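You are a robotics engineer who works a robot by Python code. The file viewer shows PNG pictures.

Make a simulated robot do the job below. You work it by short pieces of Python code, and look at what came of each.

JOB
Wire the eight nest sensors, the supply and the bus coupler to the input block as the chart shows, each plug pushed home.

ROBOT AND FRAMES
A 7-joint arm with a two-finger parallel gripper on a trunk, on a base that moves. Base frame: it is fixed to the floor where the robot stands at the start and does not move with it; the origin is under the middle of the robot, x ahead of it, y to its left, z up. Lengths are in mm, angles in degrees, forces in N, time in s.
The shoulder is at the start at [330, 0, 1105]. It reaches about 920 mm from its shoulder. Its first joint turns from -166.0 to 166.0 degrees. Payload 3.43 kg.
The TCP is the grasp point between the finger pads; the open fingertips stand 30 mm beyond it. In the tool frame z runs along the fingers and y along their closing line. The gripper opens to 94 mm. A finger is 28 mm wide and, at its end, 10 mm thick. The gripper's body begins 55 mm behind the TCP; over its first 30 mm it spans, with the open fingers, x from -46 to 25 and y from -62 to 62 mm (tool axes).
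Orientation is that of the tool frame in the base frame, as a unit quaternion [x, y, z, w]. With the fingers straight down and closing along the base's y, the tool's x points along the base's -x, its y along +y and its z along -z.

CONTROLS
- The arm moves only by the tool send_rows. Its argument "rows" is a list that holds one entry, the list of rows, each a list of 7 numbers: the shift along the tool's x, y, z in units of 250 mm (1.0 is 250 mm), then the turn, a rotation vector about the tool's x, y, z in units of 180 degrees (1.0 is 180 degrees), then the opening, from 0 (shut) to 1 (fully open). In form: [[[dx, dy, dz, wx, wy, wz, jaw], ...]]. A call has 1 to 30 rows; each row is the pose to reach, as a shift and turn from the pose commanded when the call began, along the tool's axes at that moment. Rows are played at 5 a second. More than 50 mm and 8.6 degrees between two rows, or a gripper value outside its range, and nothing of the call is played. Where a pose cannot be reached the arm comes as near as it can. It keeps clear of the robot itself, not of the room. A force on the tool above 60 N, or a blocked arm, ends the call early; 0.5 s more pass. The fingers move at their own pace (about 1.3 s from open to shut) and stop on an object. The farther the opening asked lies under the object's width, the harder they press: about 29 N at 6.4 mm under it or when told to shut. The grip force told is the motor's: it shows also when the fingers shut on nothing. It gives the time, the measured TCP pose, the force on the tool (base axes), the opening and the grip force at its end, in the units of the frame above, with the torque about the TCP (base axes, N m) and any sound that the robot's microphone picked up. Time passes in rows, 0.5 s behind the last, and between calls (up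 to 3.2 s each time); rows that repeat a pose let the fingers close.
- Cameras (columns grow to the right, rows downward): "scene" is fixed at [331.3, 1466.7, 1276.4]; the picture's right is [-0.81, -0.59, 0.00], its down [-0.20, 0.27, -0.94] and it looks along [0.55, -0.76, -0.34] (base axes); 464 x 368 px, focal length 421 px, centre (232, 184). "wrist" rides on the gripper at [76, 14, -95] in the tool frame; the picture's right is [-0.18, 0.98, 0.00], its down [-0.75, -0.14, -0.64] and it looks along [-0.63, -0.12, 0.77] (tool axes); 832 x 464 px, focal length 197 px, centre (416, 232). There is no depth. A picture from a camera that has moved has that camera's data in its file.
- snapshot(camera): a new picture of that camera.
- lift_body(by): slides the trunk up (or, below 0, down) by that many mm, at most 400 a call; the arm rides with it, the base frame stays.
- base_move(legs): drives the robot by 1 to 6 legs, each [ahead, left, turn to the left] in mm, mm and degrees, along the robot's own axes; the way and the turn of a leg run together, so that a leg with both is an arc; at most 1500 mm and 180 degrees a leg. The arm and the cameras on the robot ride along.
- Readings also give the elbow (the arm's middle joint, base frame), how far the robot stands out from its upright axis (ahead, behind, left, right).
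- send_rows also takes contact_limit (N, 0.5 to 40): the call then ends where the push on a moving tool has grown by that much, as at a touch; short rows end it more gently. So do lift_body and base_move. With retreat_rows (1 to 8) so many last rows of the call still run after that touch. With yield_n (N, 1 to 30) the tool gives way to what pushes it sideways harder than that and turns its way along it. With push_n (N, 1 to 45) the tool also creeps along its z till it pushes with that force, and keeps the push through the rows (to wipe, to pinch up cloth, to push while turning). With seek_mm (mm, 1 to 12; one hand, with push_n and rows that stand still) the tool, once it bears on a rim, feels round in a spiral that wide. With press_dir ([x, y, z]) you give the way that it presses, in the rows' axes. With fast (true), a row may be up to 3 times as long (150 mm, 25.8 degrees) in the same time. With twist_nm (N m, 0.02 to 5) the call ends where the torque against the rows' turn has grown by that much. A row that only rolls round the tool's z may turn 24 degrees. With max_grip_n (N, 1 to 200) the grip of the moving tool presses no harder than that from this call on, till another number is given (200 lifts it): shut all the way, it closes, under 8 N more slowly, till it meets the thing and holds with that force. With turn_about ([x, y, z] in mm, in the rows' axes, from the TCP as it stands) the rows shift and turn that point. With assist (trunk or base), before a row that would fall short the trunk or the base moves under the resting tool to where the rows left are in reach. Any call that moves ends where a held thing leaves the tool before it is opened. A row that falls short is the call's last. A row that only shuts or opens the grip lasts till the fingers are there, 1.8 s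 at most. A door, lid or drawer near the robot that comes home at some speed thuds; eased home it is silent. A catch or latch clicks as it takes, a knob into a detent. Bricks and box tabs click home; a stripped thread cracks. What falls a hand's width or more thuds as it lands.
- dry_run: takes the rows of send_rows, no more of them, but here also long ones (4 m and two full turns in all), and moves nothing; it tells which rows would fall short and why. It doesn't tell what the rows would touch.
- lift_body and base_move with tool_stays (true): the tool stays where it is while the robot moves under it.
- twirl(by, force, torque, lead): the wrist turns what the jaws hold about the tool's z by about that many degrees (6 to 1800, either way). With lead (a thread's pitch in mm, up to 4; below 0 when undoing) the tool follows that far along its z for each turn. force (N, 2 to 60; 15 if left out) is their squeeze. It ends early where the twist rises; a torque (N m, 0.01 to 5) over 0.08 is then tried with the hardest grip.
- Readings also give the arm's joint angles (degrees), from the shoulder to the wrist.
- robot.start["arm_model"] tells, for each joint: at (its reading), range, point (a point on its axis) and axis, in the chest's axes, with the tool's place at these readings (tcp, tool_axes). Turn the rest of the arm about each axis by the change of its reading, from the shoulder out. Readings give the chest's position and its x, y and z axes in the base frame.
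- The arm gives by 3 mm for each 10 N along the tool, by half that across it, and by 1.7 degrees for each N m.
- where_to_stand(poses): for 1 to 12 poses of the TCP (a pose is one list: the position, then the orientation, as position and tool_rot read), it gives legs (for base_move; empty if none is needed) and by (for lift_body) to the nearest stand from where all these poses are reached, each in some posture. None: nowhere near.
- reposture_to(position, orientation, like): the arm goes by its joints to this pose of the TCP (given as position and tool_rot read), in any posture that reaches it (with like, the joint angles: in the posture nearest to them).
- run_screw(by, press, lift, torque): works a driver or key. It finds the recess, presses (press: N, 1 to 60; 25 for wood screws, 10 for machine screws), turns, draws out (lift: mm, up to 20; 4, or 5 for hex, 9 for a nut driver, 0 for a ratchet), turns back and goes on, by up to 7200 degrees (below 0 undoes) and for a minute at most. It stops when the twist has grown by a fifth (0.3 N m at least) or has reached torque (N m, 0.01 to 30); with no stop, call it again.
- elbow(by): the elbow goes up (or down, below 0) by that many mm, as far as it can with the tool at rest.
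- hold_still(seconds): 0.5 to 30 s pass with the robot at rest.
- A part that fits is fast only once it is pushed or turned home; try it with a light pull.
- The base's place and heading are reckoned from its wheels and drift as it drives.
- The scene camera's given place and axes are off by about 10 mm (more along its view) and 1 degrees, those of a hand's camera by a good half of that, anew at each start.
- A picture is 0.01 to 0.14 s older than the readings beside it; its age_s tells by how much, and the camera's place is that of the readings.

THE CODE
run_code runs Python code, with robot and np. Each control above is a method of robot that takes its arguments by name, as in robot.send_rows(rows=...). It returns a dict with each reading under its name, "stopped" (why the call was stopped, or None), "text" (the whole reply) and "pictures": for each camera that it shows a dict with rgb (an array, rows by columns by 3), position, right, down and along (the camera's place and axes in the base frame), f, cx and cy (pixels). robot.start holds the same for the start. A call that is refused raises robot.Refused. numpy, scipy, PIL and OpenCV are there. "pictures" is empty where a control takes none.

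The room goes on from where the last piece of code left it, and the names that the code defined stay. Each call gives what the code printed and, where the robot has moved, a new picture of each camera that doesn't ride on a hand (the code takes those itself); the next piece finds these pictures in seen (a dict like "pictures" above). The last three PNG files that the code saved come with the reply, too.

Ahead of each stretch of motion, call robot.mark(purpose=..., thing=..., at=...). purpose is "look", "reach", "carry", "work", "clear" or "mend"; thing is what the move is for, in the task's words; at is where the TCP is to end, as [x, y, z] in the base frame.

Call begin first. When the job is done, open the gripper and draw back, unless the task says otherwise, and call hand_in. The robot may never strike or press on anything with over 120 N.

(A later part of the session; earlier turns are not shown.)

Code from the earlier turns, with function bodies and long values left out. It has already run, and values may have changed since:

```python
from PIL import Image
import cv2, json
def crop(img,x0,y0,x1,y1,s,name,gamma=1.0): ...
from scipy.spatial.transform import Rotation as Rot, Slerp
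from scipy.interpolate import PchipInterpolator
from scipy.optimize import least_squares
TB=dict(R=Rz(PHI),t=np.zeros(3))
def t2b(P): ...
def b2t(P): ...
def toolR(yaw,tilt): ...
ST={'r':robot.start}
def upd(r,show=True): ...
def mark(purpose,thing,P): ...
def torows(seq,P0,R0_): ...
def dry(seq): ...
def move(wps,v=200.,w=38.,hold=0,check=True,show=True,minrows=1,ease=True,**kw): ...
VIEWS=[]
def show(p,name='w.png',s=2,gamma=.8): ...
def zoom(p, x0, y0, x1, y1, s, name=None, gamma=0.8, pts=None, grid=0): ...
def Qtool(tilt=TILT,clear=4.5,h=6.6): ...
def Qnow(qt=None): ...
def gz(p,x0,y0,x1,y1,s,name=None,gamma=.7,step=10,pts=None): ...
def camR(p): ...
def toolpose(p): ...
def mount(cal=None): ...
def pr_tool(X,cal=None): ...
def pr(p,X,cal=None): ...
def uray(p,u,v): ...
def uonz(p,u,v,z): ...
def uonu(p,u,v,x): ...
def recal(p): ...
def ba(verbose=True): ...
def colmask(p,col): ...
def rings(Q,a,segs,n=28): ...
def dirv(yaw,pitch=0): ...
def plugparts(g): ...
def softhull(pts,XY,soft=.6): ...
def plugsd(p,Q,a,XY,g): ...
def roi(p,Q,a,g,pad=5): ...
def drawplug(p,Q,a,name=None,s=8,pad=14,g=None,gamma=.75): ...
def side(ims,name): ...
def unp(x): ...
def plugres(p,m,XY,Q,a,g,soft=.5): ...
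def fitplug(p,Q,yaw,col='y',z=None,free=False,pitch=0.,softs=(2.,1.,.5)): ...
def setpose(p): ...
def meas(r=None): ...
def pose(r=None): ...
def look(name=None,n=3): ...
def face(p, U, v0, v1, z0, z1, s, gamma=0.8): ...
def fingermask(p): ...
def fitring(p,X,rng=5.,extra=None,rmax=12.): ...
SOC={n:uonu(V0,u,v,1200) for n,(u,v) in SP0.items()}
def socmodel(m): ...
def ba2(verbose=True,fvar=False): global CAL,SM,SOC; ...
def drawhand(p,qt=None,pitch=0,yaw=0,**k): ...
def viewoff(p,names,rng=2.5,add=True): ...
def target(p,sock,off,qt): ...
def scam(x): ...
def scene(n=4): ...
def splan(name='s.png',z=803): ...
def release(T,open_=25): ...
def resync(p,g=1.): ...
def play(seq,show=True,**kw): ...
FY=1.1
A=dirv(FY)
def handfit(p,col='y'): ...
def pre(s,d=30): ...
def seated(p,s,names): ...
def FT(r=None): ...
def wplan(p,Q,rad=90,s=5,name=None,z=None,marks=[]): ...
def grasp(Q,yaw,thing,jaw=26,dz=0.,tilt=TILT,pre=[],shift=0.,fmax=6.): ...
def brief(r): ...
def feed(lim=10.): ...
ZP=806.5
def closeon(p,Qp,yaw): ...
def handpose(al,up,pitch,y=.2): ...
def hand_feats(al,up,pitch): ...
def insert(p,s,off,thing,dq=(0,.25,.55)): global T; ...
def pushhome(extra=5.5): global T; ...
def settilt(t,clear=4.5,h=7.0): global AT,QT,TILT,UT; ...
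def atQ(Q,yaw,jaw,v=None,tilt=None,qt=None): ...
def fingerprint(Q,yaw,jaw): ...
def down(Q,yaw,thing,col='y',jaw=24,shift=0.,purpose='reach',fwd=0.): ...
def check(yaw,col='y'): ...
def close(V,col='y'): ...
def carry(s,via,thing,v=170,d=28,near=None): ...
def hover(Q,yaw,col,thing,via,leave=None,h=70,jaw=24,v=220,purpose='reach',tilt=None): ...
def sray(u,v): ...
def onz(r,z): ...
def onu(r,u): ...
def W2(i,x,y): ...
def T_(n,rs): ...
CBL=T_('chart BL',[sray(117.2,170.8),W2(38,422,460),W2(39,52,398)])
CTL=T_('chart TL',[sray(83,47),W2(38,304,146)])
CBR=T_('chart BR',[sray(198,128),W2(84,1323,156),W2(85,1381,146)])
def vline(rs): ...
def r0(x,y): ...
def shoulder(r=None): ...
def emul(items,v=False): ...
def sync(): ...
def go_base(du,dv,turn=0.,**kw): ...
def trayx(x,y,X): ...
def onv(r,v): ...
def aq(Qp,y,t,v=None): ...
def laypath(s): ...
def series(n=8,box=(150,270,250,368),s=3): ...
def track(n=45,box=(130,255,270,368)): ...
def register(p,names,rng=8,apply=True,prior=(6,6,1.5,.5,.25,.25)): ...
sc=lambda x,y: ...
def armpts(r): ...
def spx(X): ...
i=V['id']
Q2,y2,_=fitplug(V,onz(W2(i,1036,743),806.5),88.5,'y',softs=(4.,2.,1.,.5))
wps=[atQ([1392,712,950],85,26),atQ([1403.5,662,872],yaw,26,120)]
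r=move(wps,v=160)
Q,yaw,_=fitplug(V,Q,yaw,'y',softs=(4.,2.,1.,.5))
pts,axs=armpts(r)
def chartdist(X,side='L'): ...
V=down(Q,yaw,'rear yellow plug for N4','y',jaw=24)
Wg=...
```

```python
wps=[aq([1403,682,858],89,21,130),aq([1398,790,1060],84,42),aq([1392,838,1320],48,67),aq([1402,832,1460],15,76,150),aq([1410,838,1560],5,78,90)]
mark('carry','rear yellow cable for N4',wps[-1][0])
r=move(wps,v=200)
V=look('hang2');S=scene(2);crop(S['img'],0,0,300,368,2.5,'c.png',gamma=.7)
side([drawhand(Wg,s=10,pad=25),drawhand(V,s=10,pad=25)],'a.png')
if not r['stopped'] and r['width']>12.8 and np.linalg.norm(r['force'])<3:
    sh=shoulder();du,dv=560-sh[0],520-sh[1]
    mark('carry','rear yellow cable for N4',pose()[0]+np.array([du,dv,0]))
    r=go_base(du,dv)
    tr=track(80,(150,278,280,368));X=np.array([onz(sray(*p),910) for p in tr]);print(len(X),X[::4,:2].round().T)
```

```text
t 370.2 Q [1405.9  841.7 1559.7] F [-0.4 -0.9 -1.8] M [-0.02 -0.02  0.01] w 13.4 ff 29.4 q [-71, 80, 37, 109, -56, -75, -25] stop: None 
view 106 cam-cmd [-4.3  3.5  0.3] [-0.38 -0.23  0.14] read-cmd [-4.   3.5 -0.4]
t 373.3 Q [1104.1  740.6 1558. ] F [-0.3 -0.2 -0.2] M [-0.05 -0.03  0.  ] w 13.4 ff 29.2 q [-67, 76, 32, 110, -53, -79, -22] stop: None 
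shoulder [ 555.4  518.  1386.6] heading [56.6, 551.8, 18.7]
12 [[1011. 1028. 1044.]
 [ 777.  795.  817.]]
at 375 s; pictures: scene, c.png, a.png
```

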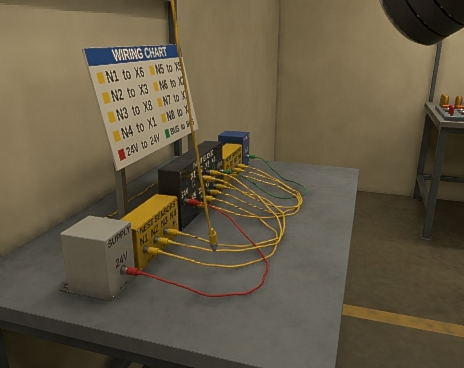

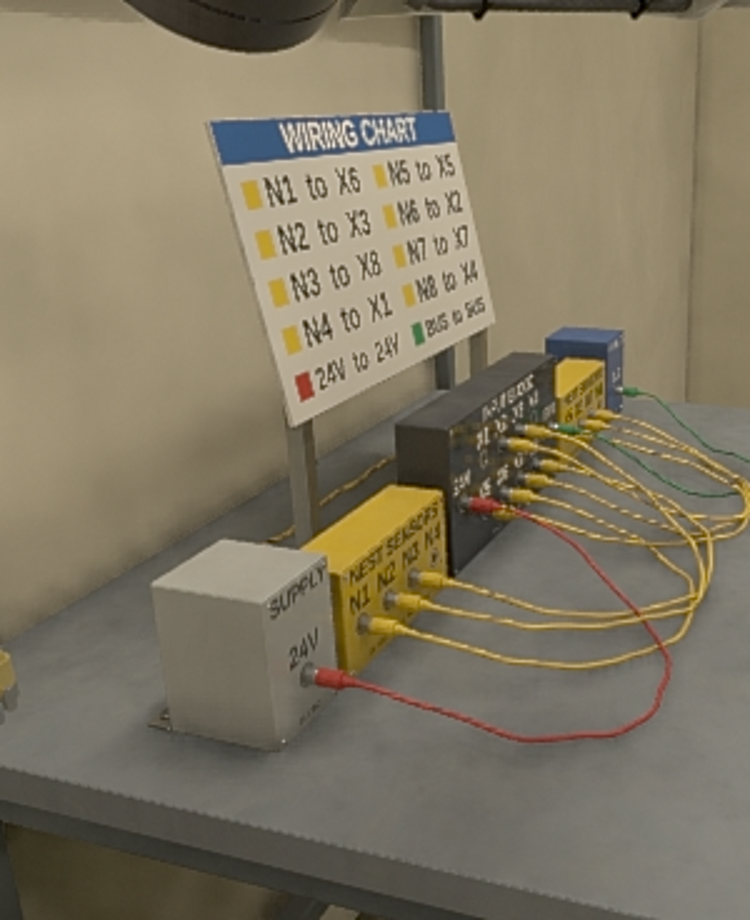

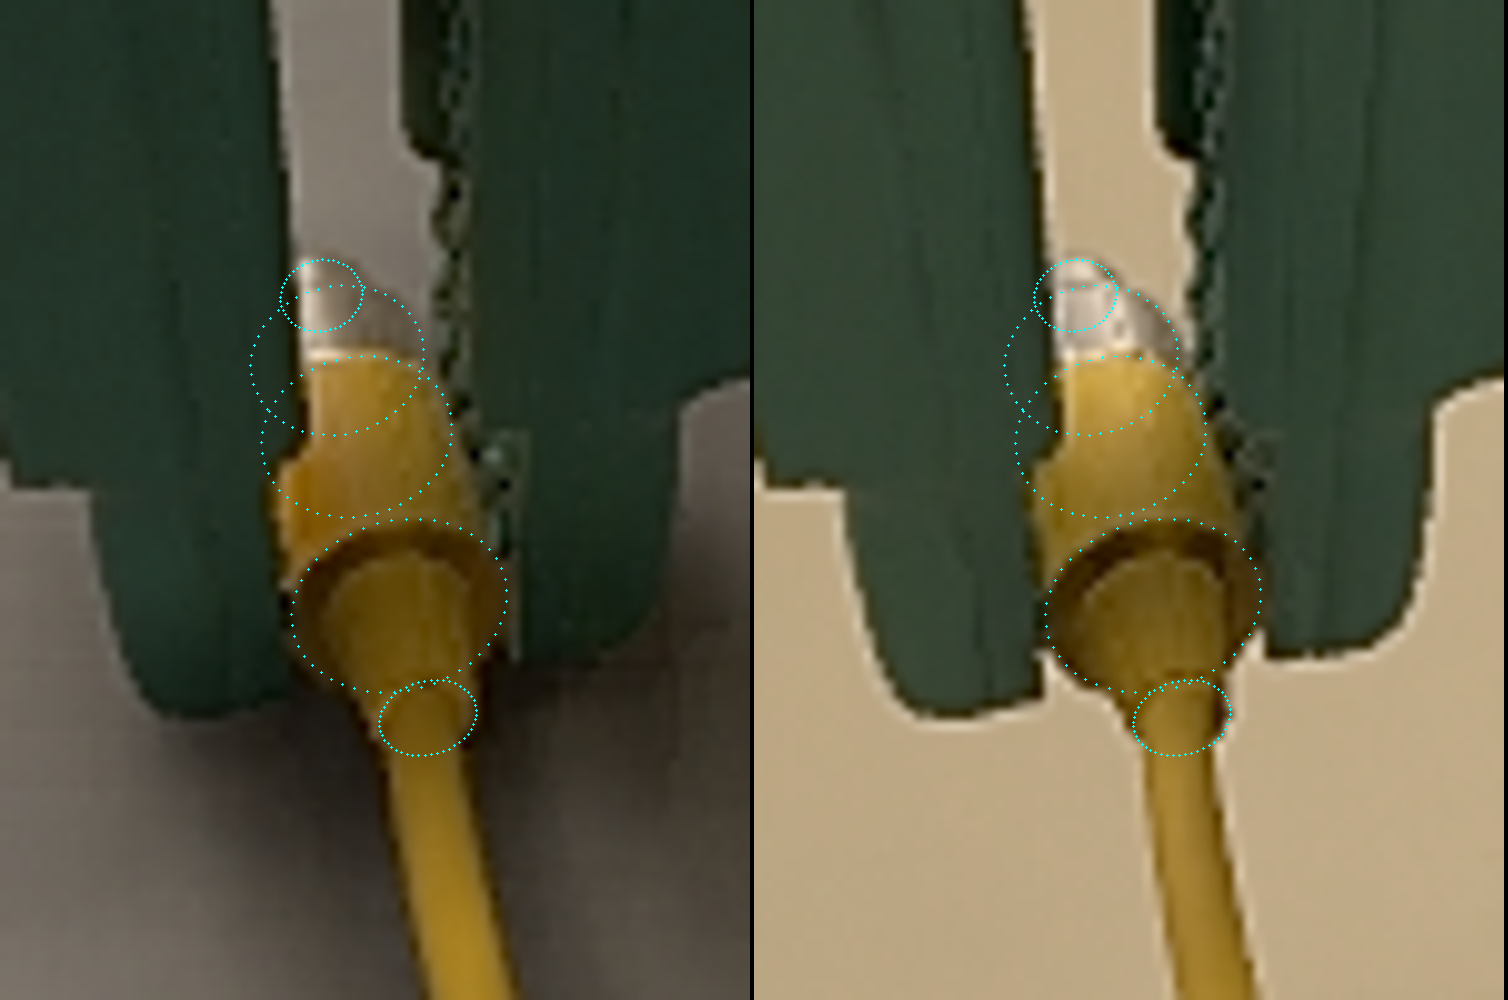

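```python
BG=S['img'].copy()
r_=robot.snapshot(camera='scene');print(r_.keys(),r_['text'][:200],{k:v for k,v in r_['pictures']['scene'].items() if k in('age_s',)})
d_=robot.dry_run(rows=[[[0,0,0,0,0,0,0]]]);print(d_.keys(),d_['text'][:200])
def track2(n,box=(90,195,330,368),z=903):
    out=[];ages=[]
    bg=BG[box[1]:box[3],box[0]:box[2]]
    for k in range(n):
        p=robot.snapshot(camera='scene')['pictures']['scene'];a=p['rgb'][box[1]:box[3],box[0]:box[2]].astype(np.float32)
        a=a*(bg.mean()/a.mean())
        m=(np.abs(cv2.blur(a-bg,(2,2))).max(2)>16).astype(np.uint8)
        m=cv2.morphologyEx(cv2.morphologyEx(m,cv2.MORPH_CLOSE,np.ones((3,3),np.uint8)),cv2.MORPH_OPEN,np.ones((7,7),np.uint8))
        nl,lab,st,cen=cv2.connectedComponentsWithStats(m)
        if nl>1:
            j=1+int(np.argmax(st[1:,4]));X=onz(sray(cen[j,0]+.5+box[0],cen[j,1]+.5+box[1]),z);out.append((k,X[0],X[1],p.get('age_s',0)))
    return np.array(out)
tr=track2(130);print(len(tr));print(tr[::5].round(2).T)
```

```text
dict_keys(['stopped', 'text', 'taken', 'pictures']) taken {'age_s': 0.114}
dict_keys(['stopped', 'text', 'every row is in reach', 'pictures']) every row is in reach
130
[[   0.      5.     10.     15.     20.     25.     30.     35.     40.     45.     50.     55.     60.     65.     70.     75.     80.     85.     90.
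    95.    100.    105.    110.    115.    120.    125.  ]
 [1046.34 1031.15 1025.92 1025.55 1028.28 1036.37 1047.12 1057.35 1068.46 1073.88 1077.97 1082.04 1082.07 1081.49 1074.4  1060.72 1053.05 1037.61 1029.21
  1020.53 1022.61 1027.06 1035.08 1045.68 1056.52 1066.19]
 [ 652.89  693.68  731.68  780.36  800.35  822.53  831.87  830.95  810.14  790.9   753.27  715.86  683.1   653.35  643.31  652.9   667.74  710.29  745.71
   781.26  795.72  814.87  824.99  821.78  808.44  788.34]
 [   0.12    0.13    0.13    0.11    0.13    0.13    0.13    0.12    0.11    0.13    0.11    0.1     0.1     0.1     0.1     0.11    0.12    0.11    0.11
     0.11    0.13    0.13    0.13    0.13    0.13    0.13]]
at 381 s; pictures: scene
```

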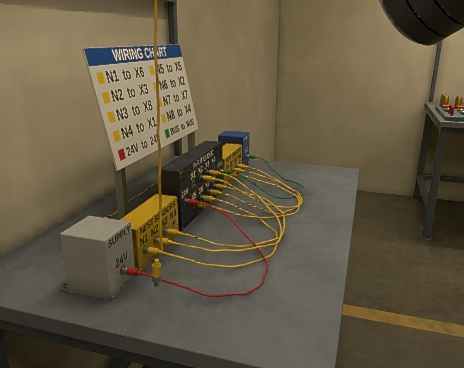

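```python
TP_=1.55;OM=2*np.pi/TP_
def shaped(way,n=30,box=7.75):
    W=np.array(way,float);s=np.r_[0,np.cumsum(np.linalg.norm(np.diff(W[:,:3],axis=0),axis=1))];f=PchipInterpolator(s/s[-1],W)
    sub=np.linspace(0,1,17)[:-1]+1/32
    return np.array([np.mean(f(np.clip((j-box*sub)/(n-box),0,1)),0) for j in range(n+1)])
def cancel(path,Z,t0,m=13,k=1.12):
    n=len(path)-1;tj=t0+.2*np.arange(n+1);out=path.copy()
    D=np.zeros((n+1,n+1))
    for j in range(n+1):
        if j<n: D[j,j+1]+=1;D[j,j]-=1
        if j>0: D[j,j]-=1;D[j,j-1]+=1
    g=(1j*k/OM)*(np.exp(-1j*OM*tj)@D)/.2;idx=np.arange(1,m)
    for ax in(0,1):
        res=Z[ax]+g@path[:,ax];G=np.vstack([g[idx].real,g[idx].imag]);Dm=D[:,idx];H=Dm.T@Dm;h=Dm.T@(D@path[:,ax])
        K=np.block([[H,G.T],[G,np.zeros((2,2))]]);d=np.linalg.solve(K,np.r_[-h*0,-res.real,-res.imag])[:len(idx)]
        out[idx,ax]+=d
    return out,np.linalg.norm(D@out[:,:2])
def toseq(path): return [aq(p[:3],p[3],p[4])[:3] for p in path[1:]]
def swingfit(tr,N):
    best=None
    for per in np.arange(70,92,.25):
        dt=TP_/per;t=(tr[:,0]-(N-1))*dt-dt/2-tr[:,3];M=np.c_[np.ones(len(t)),np.cos(OM*t),-np.sin(OM*t)]
        c,*_=np.linalg.lstsq(M,tr[:,1:3],rcond=None);e=np.abs(M@c-tr[:,1:3]).mean()
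        if best is None or e<best[0]: best=(e,dt,c[0],c[1]+1j*c[2])
    return best
R_=pose()[1];y0=np.degrees(np.arctan2(-R_[1,0],-R_[0,0]));t0_=np.degrees(np.arccos(-R_[2,2]));q0=Qnow();print(q0,y0,t0_)
path=shaped([[*q0,y0,t0_],[1090,450,1570,-12,77],[1025,160,1570,-26,75],[925,-85,1535,-35,73]])
lay=[aq([920,-75,1470],-34,72,90),aq([915,115,1385],-15,64,170),aq([915,325,1210],5,50),aq([925,495,1025],28,30),aq([1040,472,905],10,22),atQ(pre('N4',62)+[0,0,5],FY,0),atQ(pre('N4',40),FY,0,70)]
t=robot.dry_run(rows=[torows(toseq(path)[2::3]+[w[:3] for w in lay],*pose())])['text'];print(t)
if 'every row' in t:
    mark('carry','rear yellow cable for N4',toseq(path)[-1][0])
    N=130;tr=track2(N);e,dt,c,Z=swingfit(tr,N);print('fit',round(e,1),dt,c.round(),np.abs(Z).round())
    cands=[]
    for w in range(0,int(TP_/dt),2):
        o,cost=cancel(path,Z,w*dt+dt/2+.265);st=np.linalg.norm(np.diff([s_[0] for s_ in [pose()]+toseq(o)],axis=0),axis=1).max()
        if st<49: cands.append((cost,w,o,st))
    cost,w,o,st=min(cands,key=lambda a:a[0]);print('wait',w,'step',st,o[:14,1].round())
    for k in range(w): robot.snapshot(camera='scene')
    r=play(toseq(o))
    ims=[robot.snapshot(camera='scene')['pictures']['scene']['rgb'] for k in range(80)]
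    Image.fromarray(np.hstack([np.array(Image.fromarray(a[100:240,280:380]).resize((300,420),Image.BICUBIC)) for a in ims[::16]])).save('a.png')
```

```text
[1104.0863961   740.58934116 1557.95668129] 7.245809588558567 78.23267502941816
every row is in reach
fit 3.5 0.018397626112759646 [1055.  744.] [51. 54.]
wait 4 step 43.1878241751632 [741. 738. 727. 708. 684. 660. 637. 615. 589. 558. 521. 478. 433. 391.]
t 392.8 Q [ 925.2  -84.8 1536.5] F [-0.5  0.8  0. ] M [-0.02 -0.03 -0.01] w 13.4 ff 28.7 q [26, 100, 60, 87, -28, -93, -59] stop: None
at 394 s; pictures: scene, a.png
```

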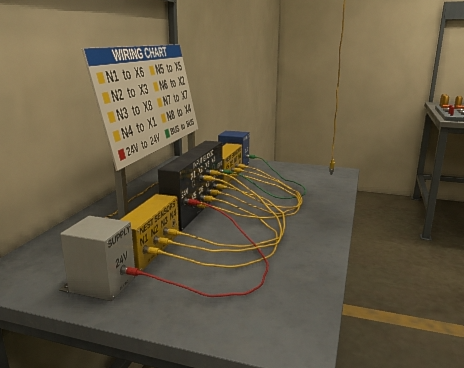

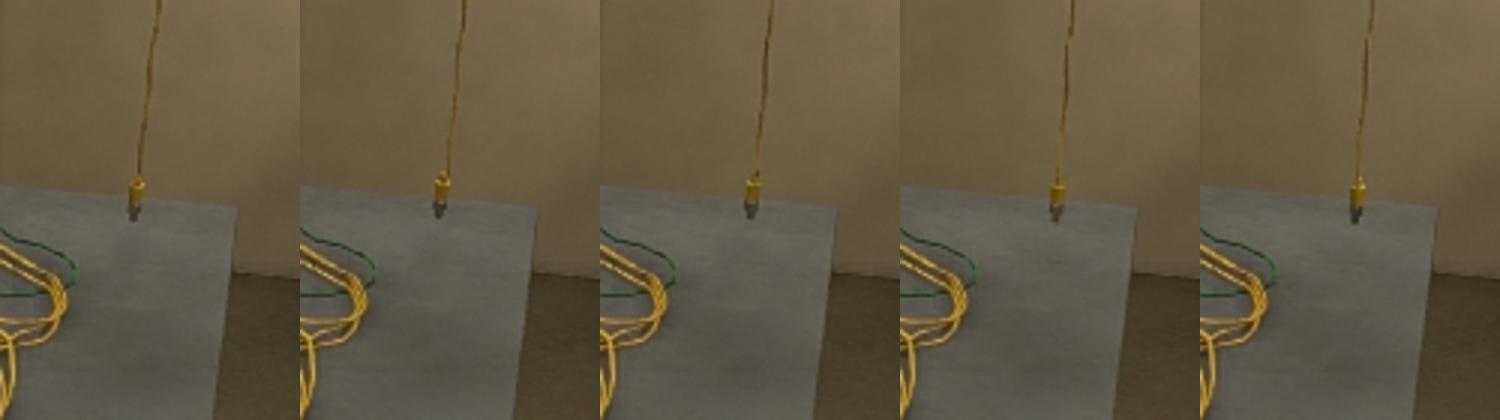

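```python
print(onv(sray(329,167),-55).round())
mark('carry','yellow plug for N4',lay[-1][0])
r=move(lay,v=200)
V=look('preN4');resync(V,.6);show(V);splan()
side([drawhand(Wg,s=10,pad=25),drawhand(V,s=10,pad=25)],'a.png')
for n in ['X1','X4','N4','N8']:
    X,c=fitring(V,SOC[n],rng=8);print(n,(X-SOC[n]).round(1),round(c,2))
```

```text
[883. -55. 869.]
t 397.8 Q [ 915.5  305.1 1228.6] F [ 0.1 -0.3  0.4] M [ 0.02  0.02 -0.02] w 13.5 ff 29.0 q [-7, 108, 97, 137, -60, -107, -131] stop: None 
t 401.4 Q [1161.7  450.7  845.1] F [-0.5 -0.7  0.4] M [0.02 0.02 0.01] w 13.5 ff 29.4 q [-24, 76, 124, 63, -71, -40, -58] stop: None 
view 107 cam-cmd [-1.1 -0.1  1.2] [ 0.05 -0.09 -0.03] read-cmd [ 0.4 -1.   0.8]
X1 [ 0.  -4.1 10.7] 0.42
X4 [ 0.   2.7 -1.3] 0.65
N4 [0.  8.7 0.3] 0.14
N8 [ 0.   0.6 -2.4] 0.67
at 401 s; pictures: scene, w.png, s.png, a.png
```

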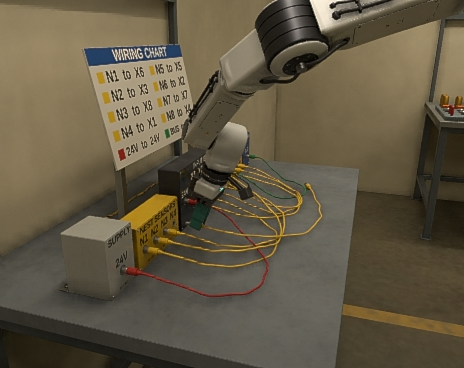

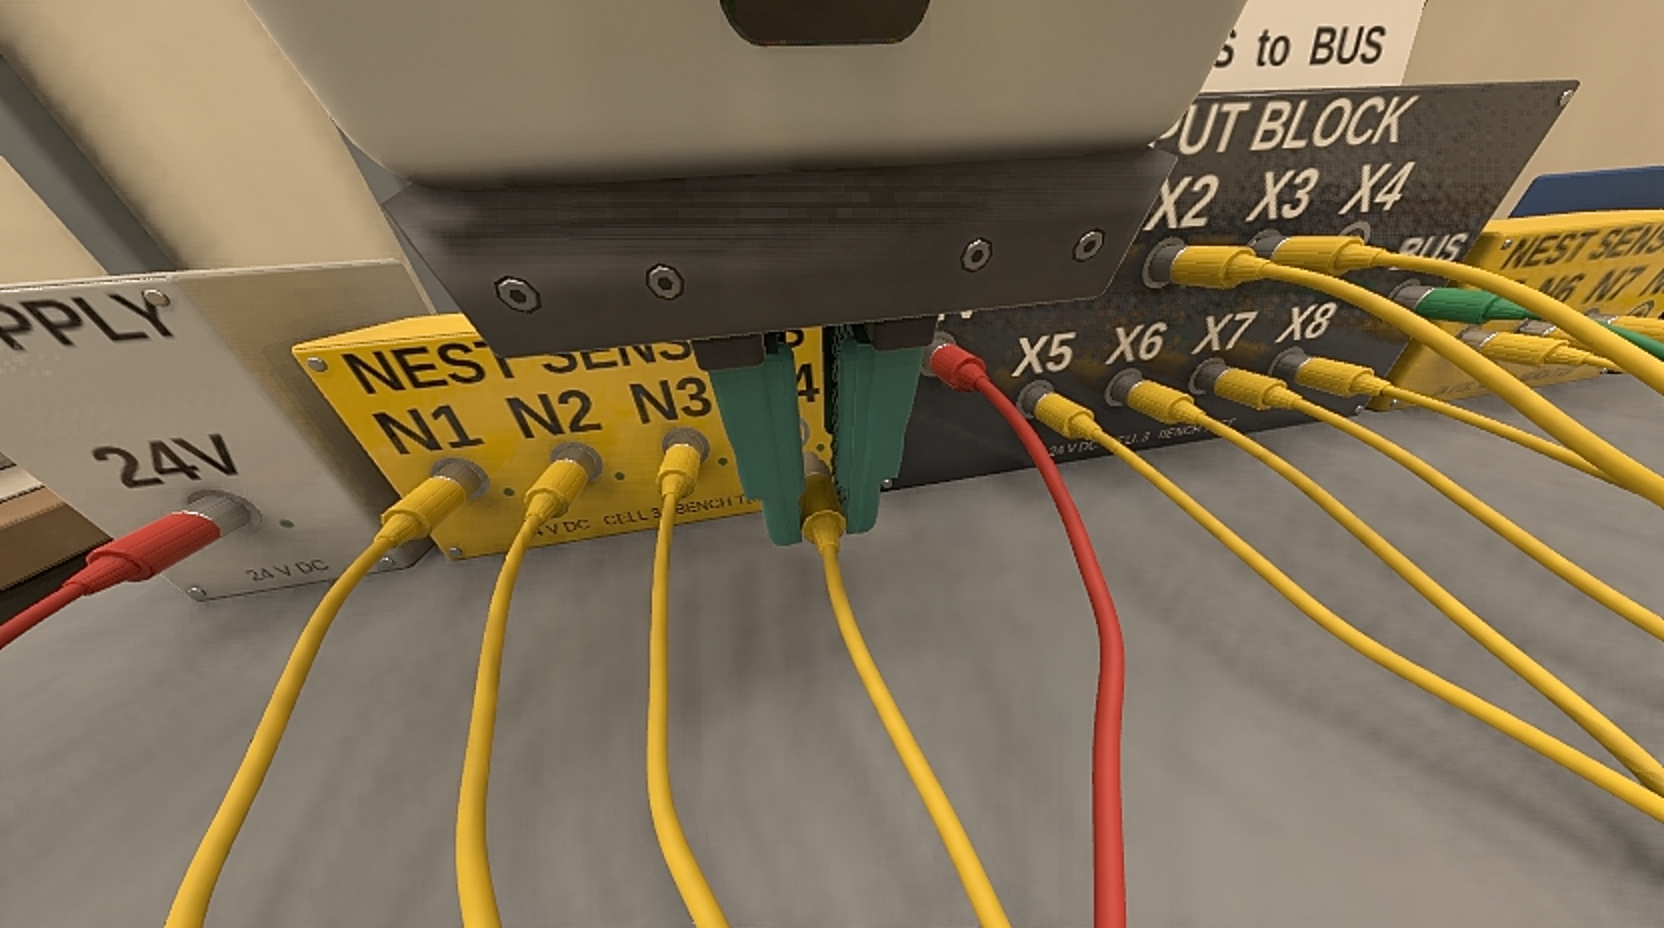

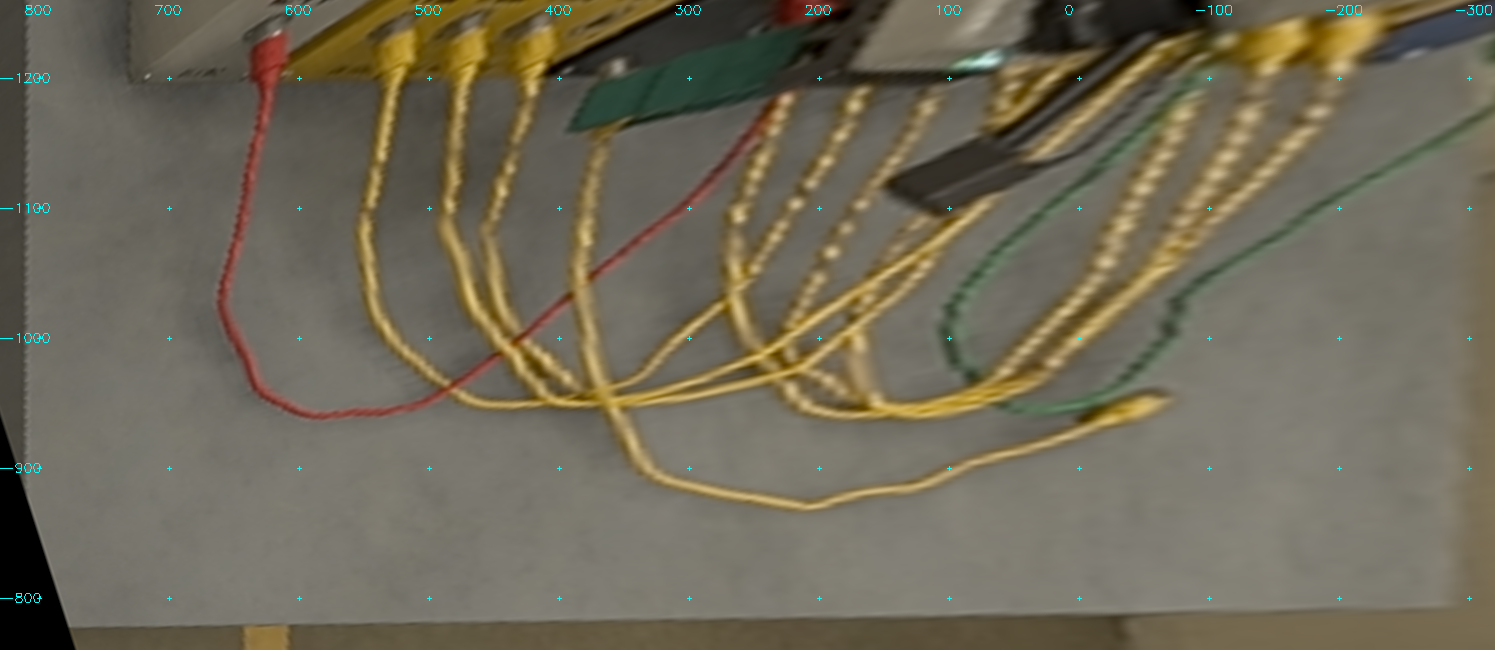

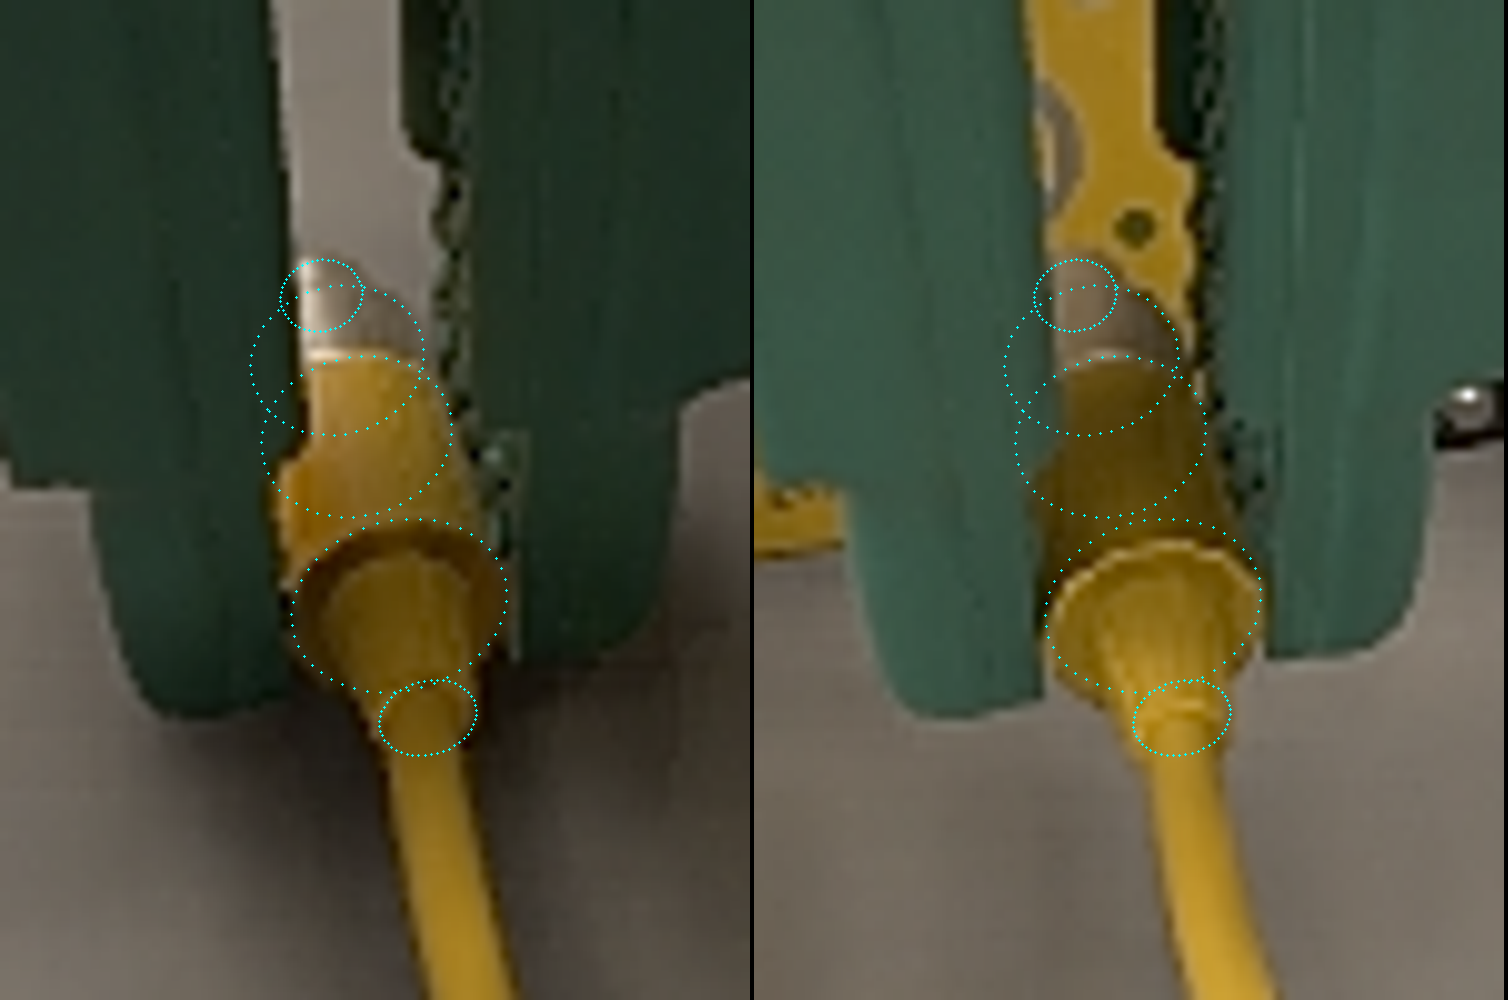

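```python
TB0={'R':Rot.from_euler('z',17.7,degrees=True).as_matrix(),'t':np.zeros(3)}
print(np.degrees(np.arctan2(TB['R'][1,0],TB['R'][0,0])),TB['t'])
class old:
    def __init__(s,tb): s.tb=tb
    def __enter__(s): s.sv=dict(TB);TB.update(s.tb)
    def __exit__(s,*a): TB.update(s.sv)
def dot(p,x,y,r=4):
    im=p['img'][::-1,::-1].astype(float)
    for _ in range(3):
        xi,yi=int(x),int(y);a=im[yi-r:yi+r+1,xi-r:xi+r+1];bg=np.median(np.r_[a[0],a[-1],a[:,0],a[:,-1]],0)
        w=np.linalg.norm(a-bg,axis=2);w=np.clip(w-.3*w.max(),0,None);Y,X=np.mgrid[yi-r:yi+r+1,xi-r:xi+r+1]+.5
        x,y=(w*X).sum()/w.sum(),(w*Y).sum()/w.sum()
    return x,y
def onface(r,s):
    o,d=r;return o+d*((SOC[s]-o)@A)/(d@A)
FE={}
with old(TB0):
    for vid,L in {69:[('SUP',406,517),('N1',627,485),('N4',935,442)],70:[('SUP',344,567),('N1',604,527),('N2',732,508),('N4',959,473)],84:[('N1',372,583),('N2',488,565),('N3',594,549),('N4',696,532)],85:[('N1',302,640),('N2',439,617),('N3',567,595),('N4',686,575)]}.items():
        p=VIEWS[vid]
        for s,x,y in L:
            X=onface(uray(p,*dot(p,x/2,y/2)),s)
            ref='N4' if s=='N4' else ('SUP' if s=='SUP' else ('N2' if s in('N1','N2') else 'N4'))
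            o_=fitring(p,SOC[ref],rng=2.5)[0]-SOC[ref]
            print(vid,s,(X-SOC[s]-o_).round(2))
```

```text
18.124528041114264 [ 2.34700536 -3.58529144  0.        ]
69 SUP [  0.31 -15.13  -9.88]
69 N1 [  0.31 -15.14  -9.89]
69 N4 [  0.29 -14.5   -9.8 ]
70 SUP [  0.29 -15.21  -9.78]
70 N1 [  0.28 -15.3   -9.76]
70 N2 [  0.28 -15.01  -9.66]
70 N4 [  0.26 -14.89  -9.94]
84 N1 [  0.3  -15.52  -9.59]
84 N2 [  0.3  -15.26  -9.59]
84 N3 [  0.29 -15.26  -9.87]
84 N4 [  0.28 -14.99  -9.93]
85 N1 [  0.28 -15.37  -9.53]
85 N2 [  0.29 -15.47  -9.68]
85 N3 [  0.28 -15.05  -9.7 ]
85 N4 [  0.28 -15.17  -9.79]
at 401 s; pictures: none, as the robot has not moved
```

```python
LED=np.array([.29,-15.15,-9.77])
with old(TB0):
    for nm,s,L in [('blkBL','I24',[(69,993,480),(85,776,605),(84,774,562)]),('blkTR','IBUS',[(84,1452,187),(85,1568,173)])]:
        Xs=[]
        for vid,x,y in L:
            p=VIEWS[vid];o_=np.mean([fitring(p,SOC[n],rng=2.5)[0]-SOC[n] for n in(['N4'] if s=='I24' else ['X3','X4'])],0)
            o,d=uray(p,*dot(p,x/2,y/2,5));Xs.append(o+d*((SOC[s]-A*.7-o)@A)/(d@A)-o_)
        print(nm,np.round(Xs,1));FE[nm]=np.mean(Xs,0)
def register2(p,obs,apply=True,prior=(6,6,1.5,.6,.25,.25)):
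    C=toolpose(p)[0]
    def tf(x,X): return C+Rot.from_rotvec(np.radians([x[4],x[5],x[3]])).apply(X-C)+x[:3]
    def f(x): return np.r_[np.concatenate([(pr(p,tf(x,X))-np.array(uv))/sg for X,uv,sg in obs]),x/np.array(prior)]
    s=least_squares(f,np.zeros(6));sd=np.sqrt(np.diag(np.linalg.inv(s.jac.T@s.jac)))
    print('reg',s.x.round(2),'sd',sd.round(2),'res',s.fun[:-6].round(1))
    if apply:
        Rz=Rot.from_euler('z',s.x[3],degrees=True).as_matrix();t=C-Rz@C+np.r_[s.x[:2],0]
        P0,R0_=ST['cmd'];Pb=t2b(P0);Rb=TB['R']@R0_
        TB['t']=TB['R']@t+TB['t'];TB['R']=TB['R']@Rz
        ST['cmd']=(b2t(Pb),TB['R'].T@Rb);p['cmd']=ST['cmd'];p['meas']=meas();recal(p)
    return s.x
TB1=dict(TB)
obs=[(SOC[s]+LED,dot(V,x/2,y/2,r),.25) for s,x,y,r in[('SUP',287,523,5),('N1',509,492,4),('N2',620,476,4),('N3',722,461,3),('N4',817,449,3)]]+[(FE['blkBL'],dot(V,443,242,3),.7),(FE['blkTR'],dot(V,782.5,48.5,5),.7)]
print([np.round(o[1],1) for o in obs])
x=register2(V,obs,apply=False)
```

```text
blkBL [[1201.5  403.9  807.5]
 [1201.5  402.9  805.3]
 [1201.5  403.6  808.5]]
blkTR [[1207.4   84.7  957.3]
 [1207.4   88.3  958.6]]
[array([143.4, 262. ]), array([254.4, 246.1]), array([309.9, 238.2]), array([361.4, 230.8]), array([409.8, 224.2]), array([443.4, 240.5]), array([783.6,  47.4])]
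reg [-0.3   5.82  0.44  0.37  0.04 -0.  ] sd [0.16 0.18 0.34 0.06 0.05 0.22] res [ 0.5  0.4 -0.1  0.2 -1.1  0.2  0.  -0.1  1.  -1.7 -0.8  1.7  0.2  0.9]
at 401 s; pictures: none, as the robot has not moved
```

```python
x=register2(V,obs)
off=onface(uray(V,*obs[4][1]),'N4')-SOC['N4']-LED;print(off.round(2))
off=np.array([0,off[1]*.6,(off[2]+x[2])/2]);print(off)
TILT=18.8
ok=insert(V,'N4',off,'yellow plug into N4',dq=(0,.15,.95));print(ok)
V2=look('inN4');show(V2);splan();side([drawhand(V,s=10,pad=25),drawhand(V2,s=10,pad=25)],'a.png')
```

```text
reg [-0.3   5.82  0.44  0.37  0.04 -0.  ] sd [0.16 0.18 0.34 0.06 0.05 0.22] res [ 0.5  0.4 -0.1  0.2 -1.1  0.2  0.  -0.1  1.  -1.7 -0.8  1.7  0.2  0.9]
[-0.01  0.31 -0.01]
[0.         0.18422886 0.21818393]
T [1202.2  452.3  842.8]
t 404.4 Q [1196.6  451.7  843. ] F [-2.2 -0.4  0.7] M [-0.02  0.02  0.  ] w 13.5 ff 28.5 q [-21, 72, 119, 50, -79, -42, -44] stop: stopped in row 9: the force on the tool chang 
depth -5.6
t 405.8 Q [1202.1  450.8  843.4] F [-18.5   1.3   5.2] M [0.02 0.34 0.07] w 13.5 ff 28.6 q [-21, 71, 118, 48, -80, -43, -40] stop: None {'heard': 'snap'}
t 406.4 Q [1201.6  452.2  843.8] F [ 6.3 -1.6 -1.7] M [-0.05 -0.08  0.  ] w 13.5 ff 29.5 q [-21, 72, 118, 50, -78, -42, -43] stop: None {'mean force': [5.72, 1.27, -1.89]}
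True
view 108 cam-cmd [ 2.1 -1.1 -0.1] [-0.08 -0.37 -0.12] read-cmd [2.2 0.1 0.7]
at 406 s; pictures: scene, w.png, s.png, a.png
```

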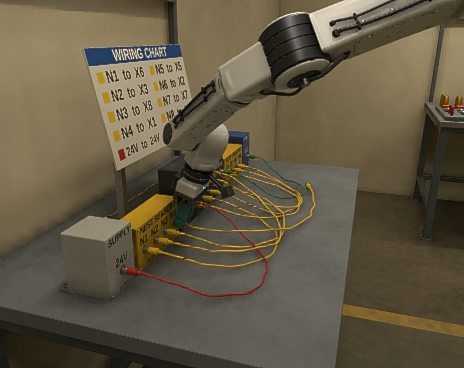

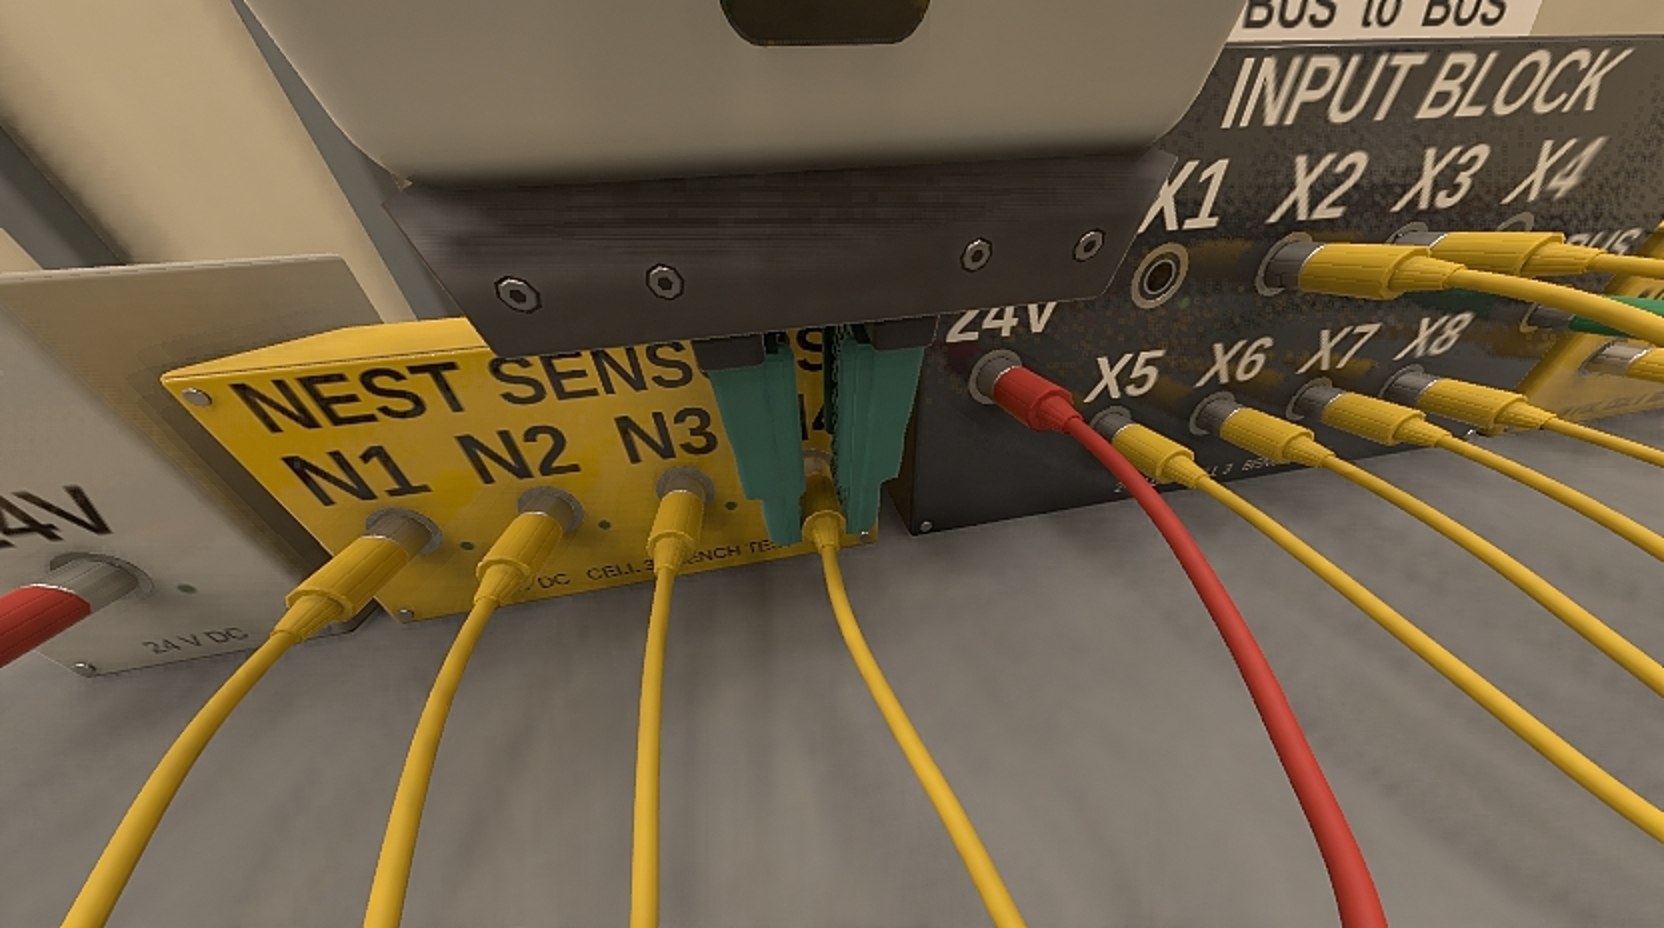

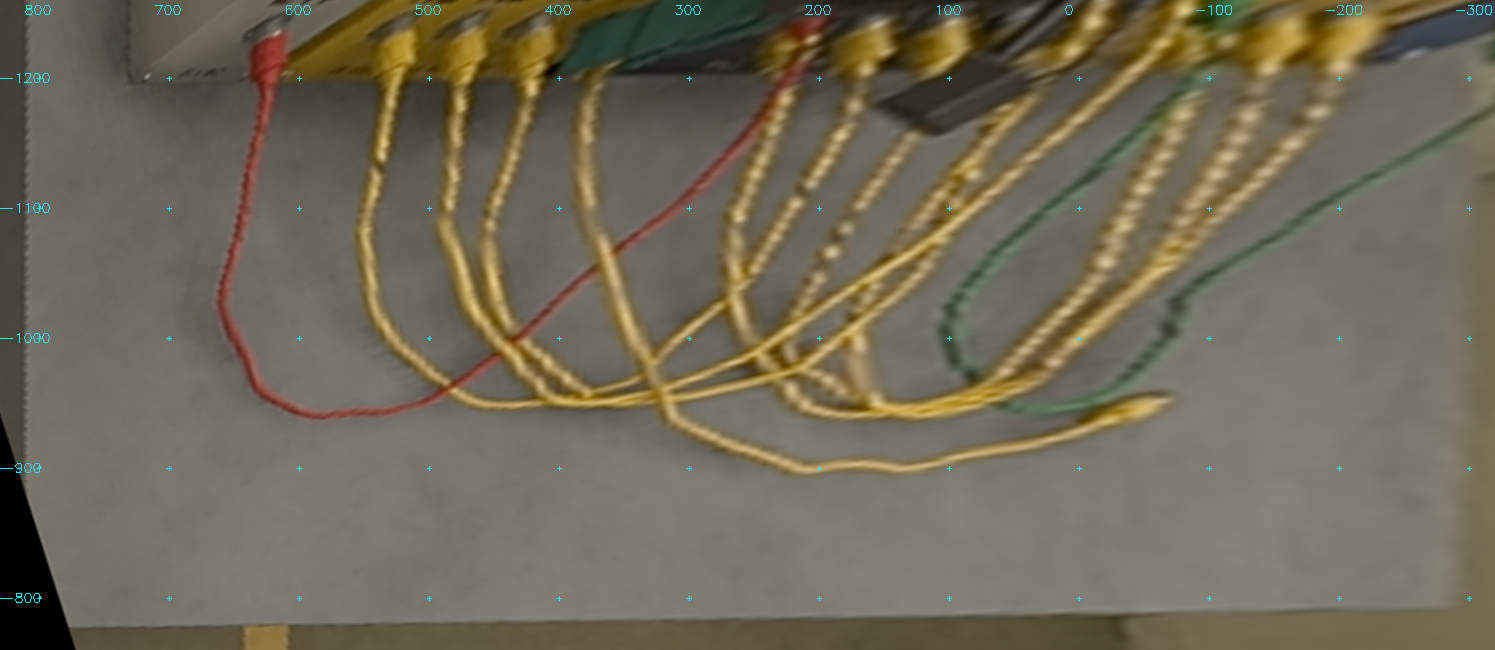

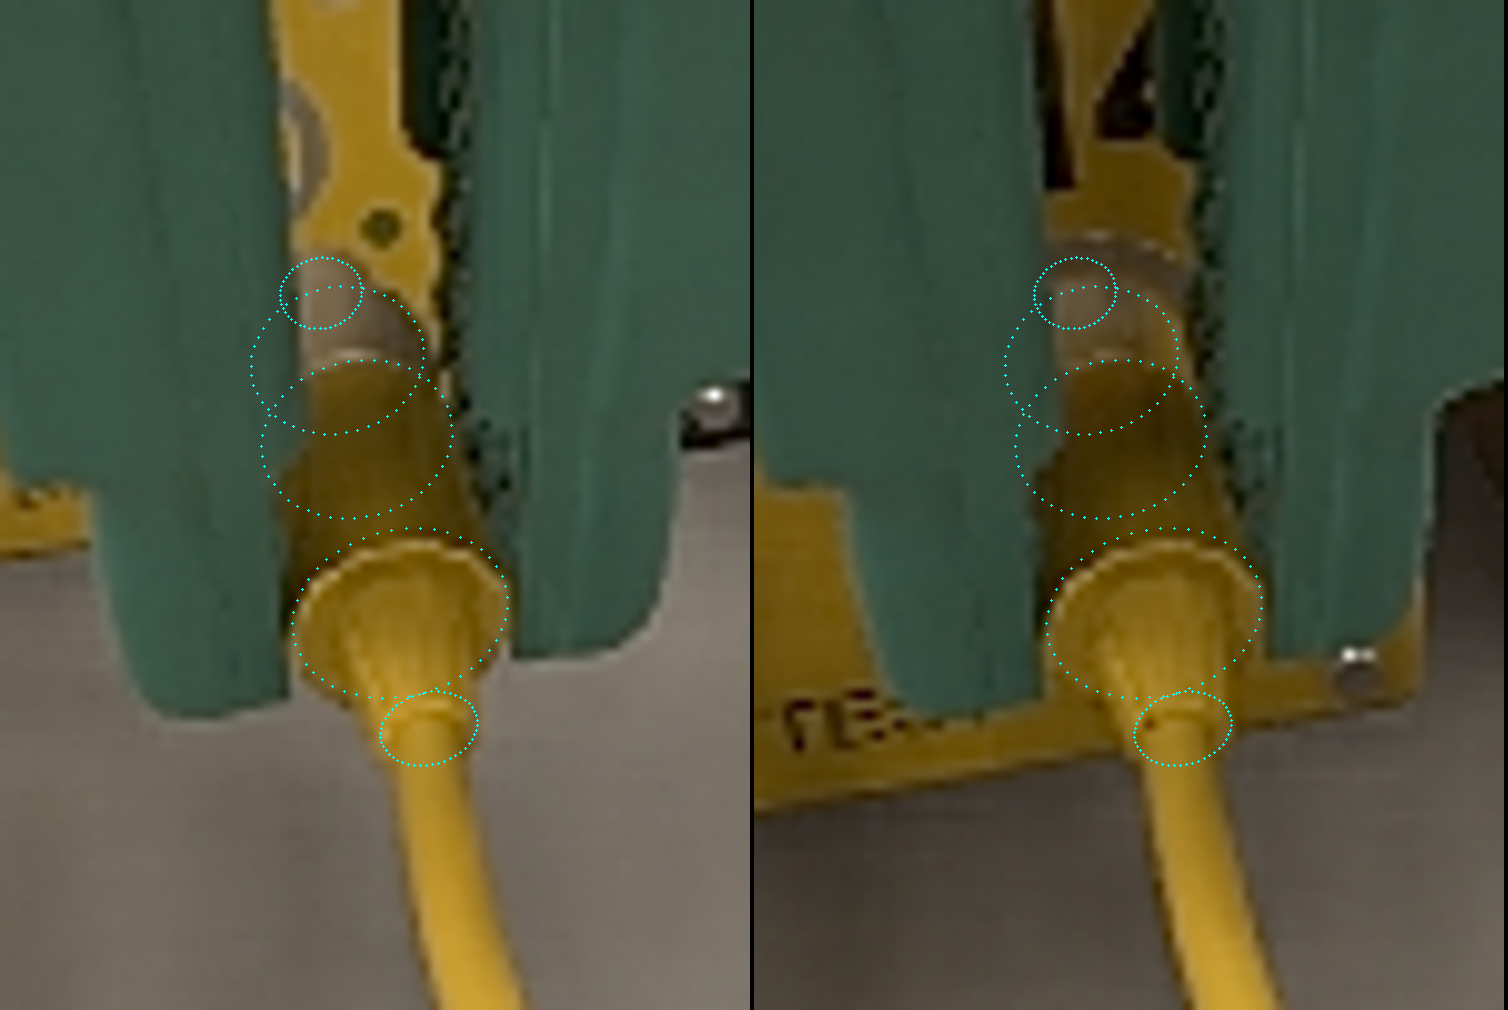

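```python
sv=TILT;TILT=20
print(emul([(shoulder(),(1110,430,940),-5,20),(shoulder(),(1000,200,945),-45,20),(shoulder(),(948,-50,876),-73,20),(shoulder(),(952,-60,806),-73,20)],True))
TILT=sv
V,Q,yaw=hover(np.array([952,-58,ZP]),-73,'y','yellow plug for X1',via=[([1110,430,945],-5),([1005,200,950],-45)],leave='plug in N4',jaw=21,tilt=20)
```

```text
1 (1110, 430, 940) -5 20 wrist rel [ 456.  -77. -229.] 516
2 (1000, 200, 945) -45 20 wrist rel [ 374. -246. -224.] 501
3 (948, -50, 876) -73 20 wrist rel [ 363. -472. -293.] 663
4 (952, -60, 806) -73 20 wrist rel [ 367. -482. -363.] 706
every row is in reach
t 407.2 Q [1201.7  452.3  843.6] F [-0.1 -0.4  0.9] M [-0.01  0.01  0.  ] w 25.1 ff 0.0 q [-21, 72, 118, 49, -79, -42, -42] stop: None 
t 411.4 Q [947.9 -47.9 877.2] F [-0.  -1.  -0.6] M [-0.01 -0.03 -0.02] w 26.0 ff 0.1 q [27, 68, 105, 40, -88, -44, 4] stop: None 
view 109 cam-cmd [ 0.  -0.8  1.6] [ 0.14 -0.05  0.09] read-cmd [-1.2  0.4  0.8]
plug [955.2 -49.7 806.5] yaw -64.3 pitch 0.0 rms 0.090
at 411 s; pictures: scene, w.png, s.png, a.png
```

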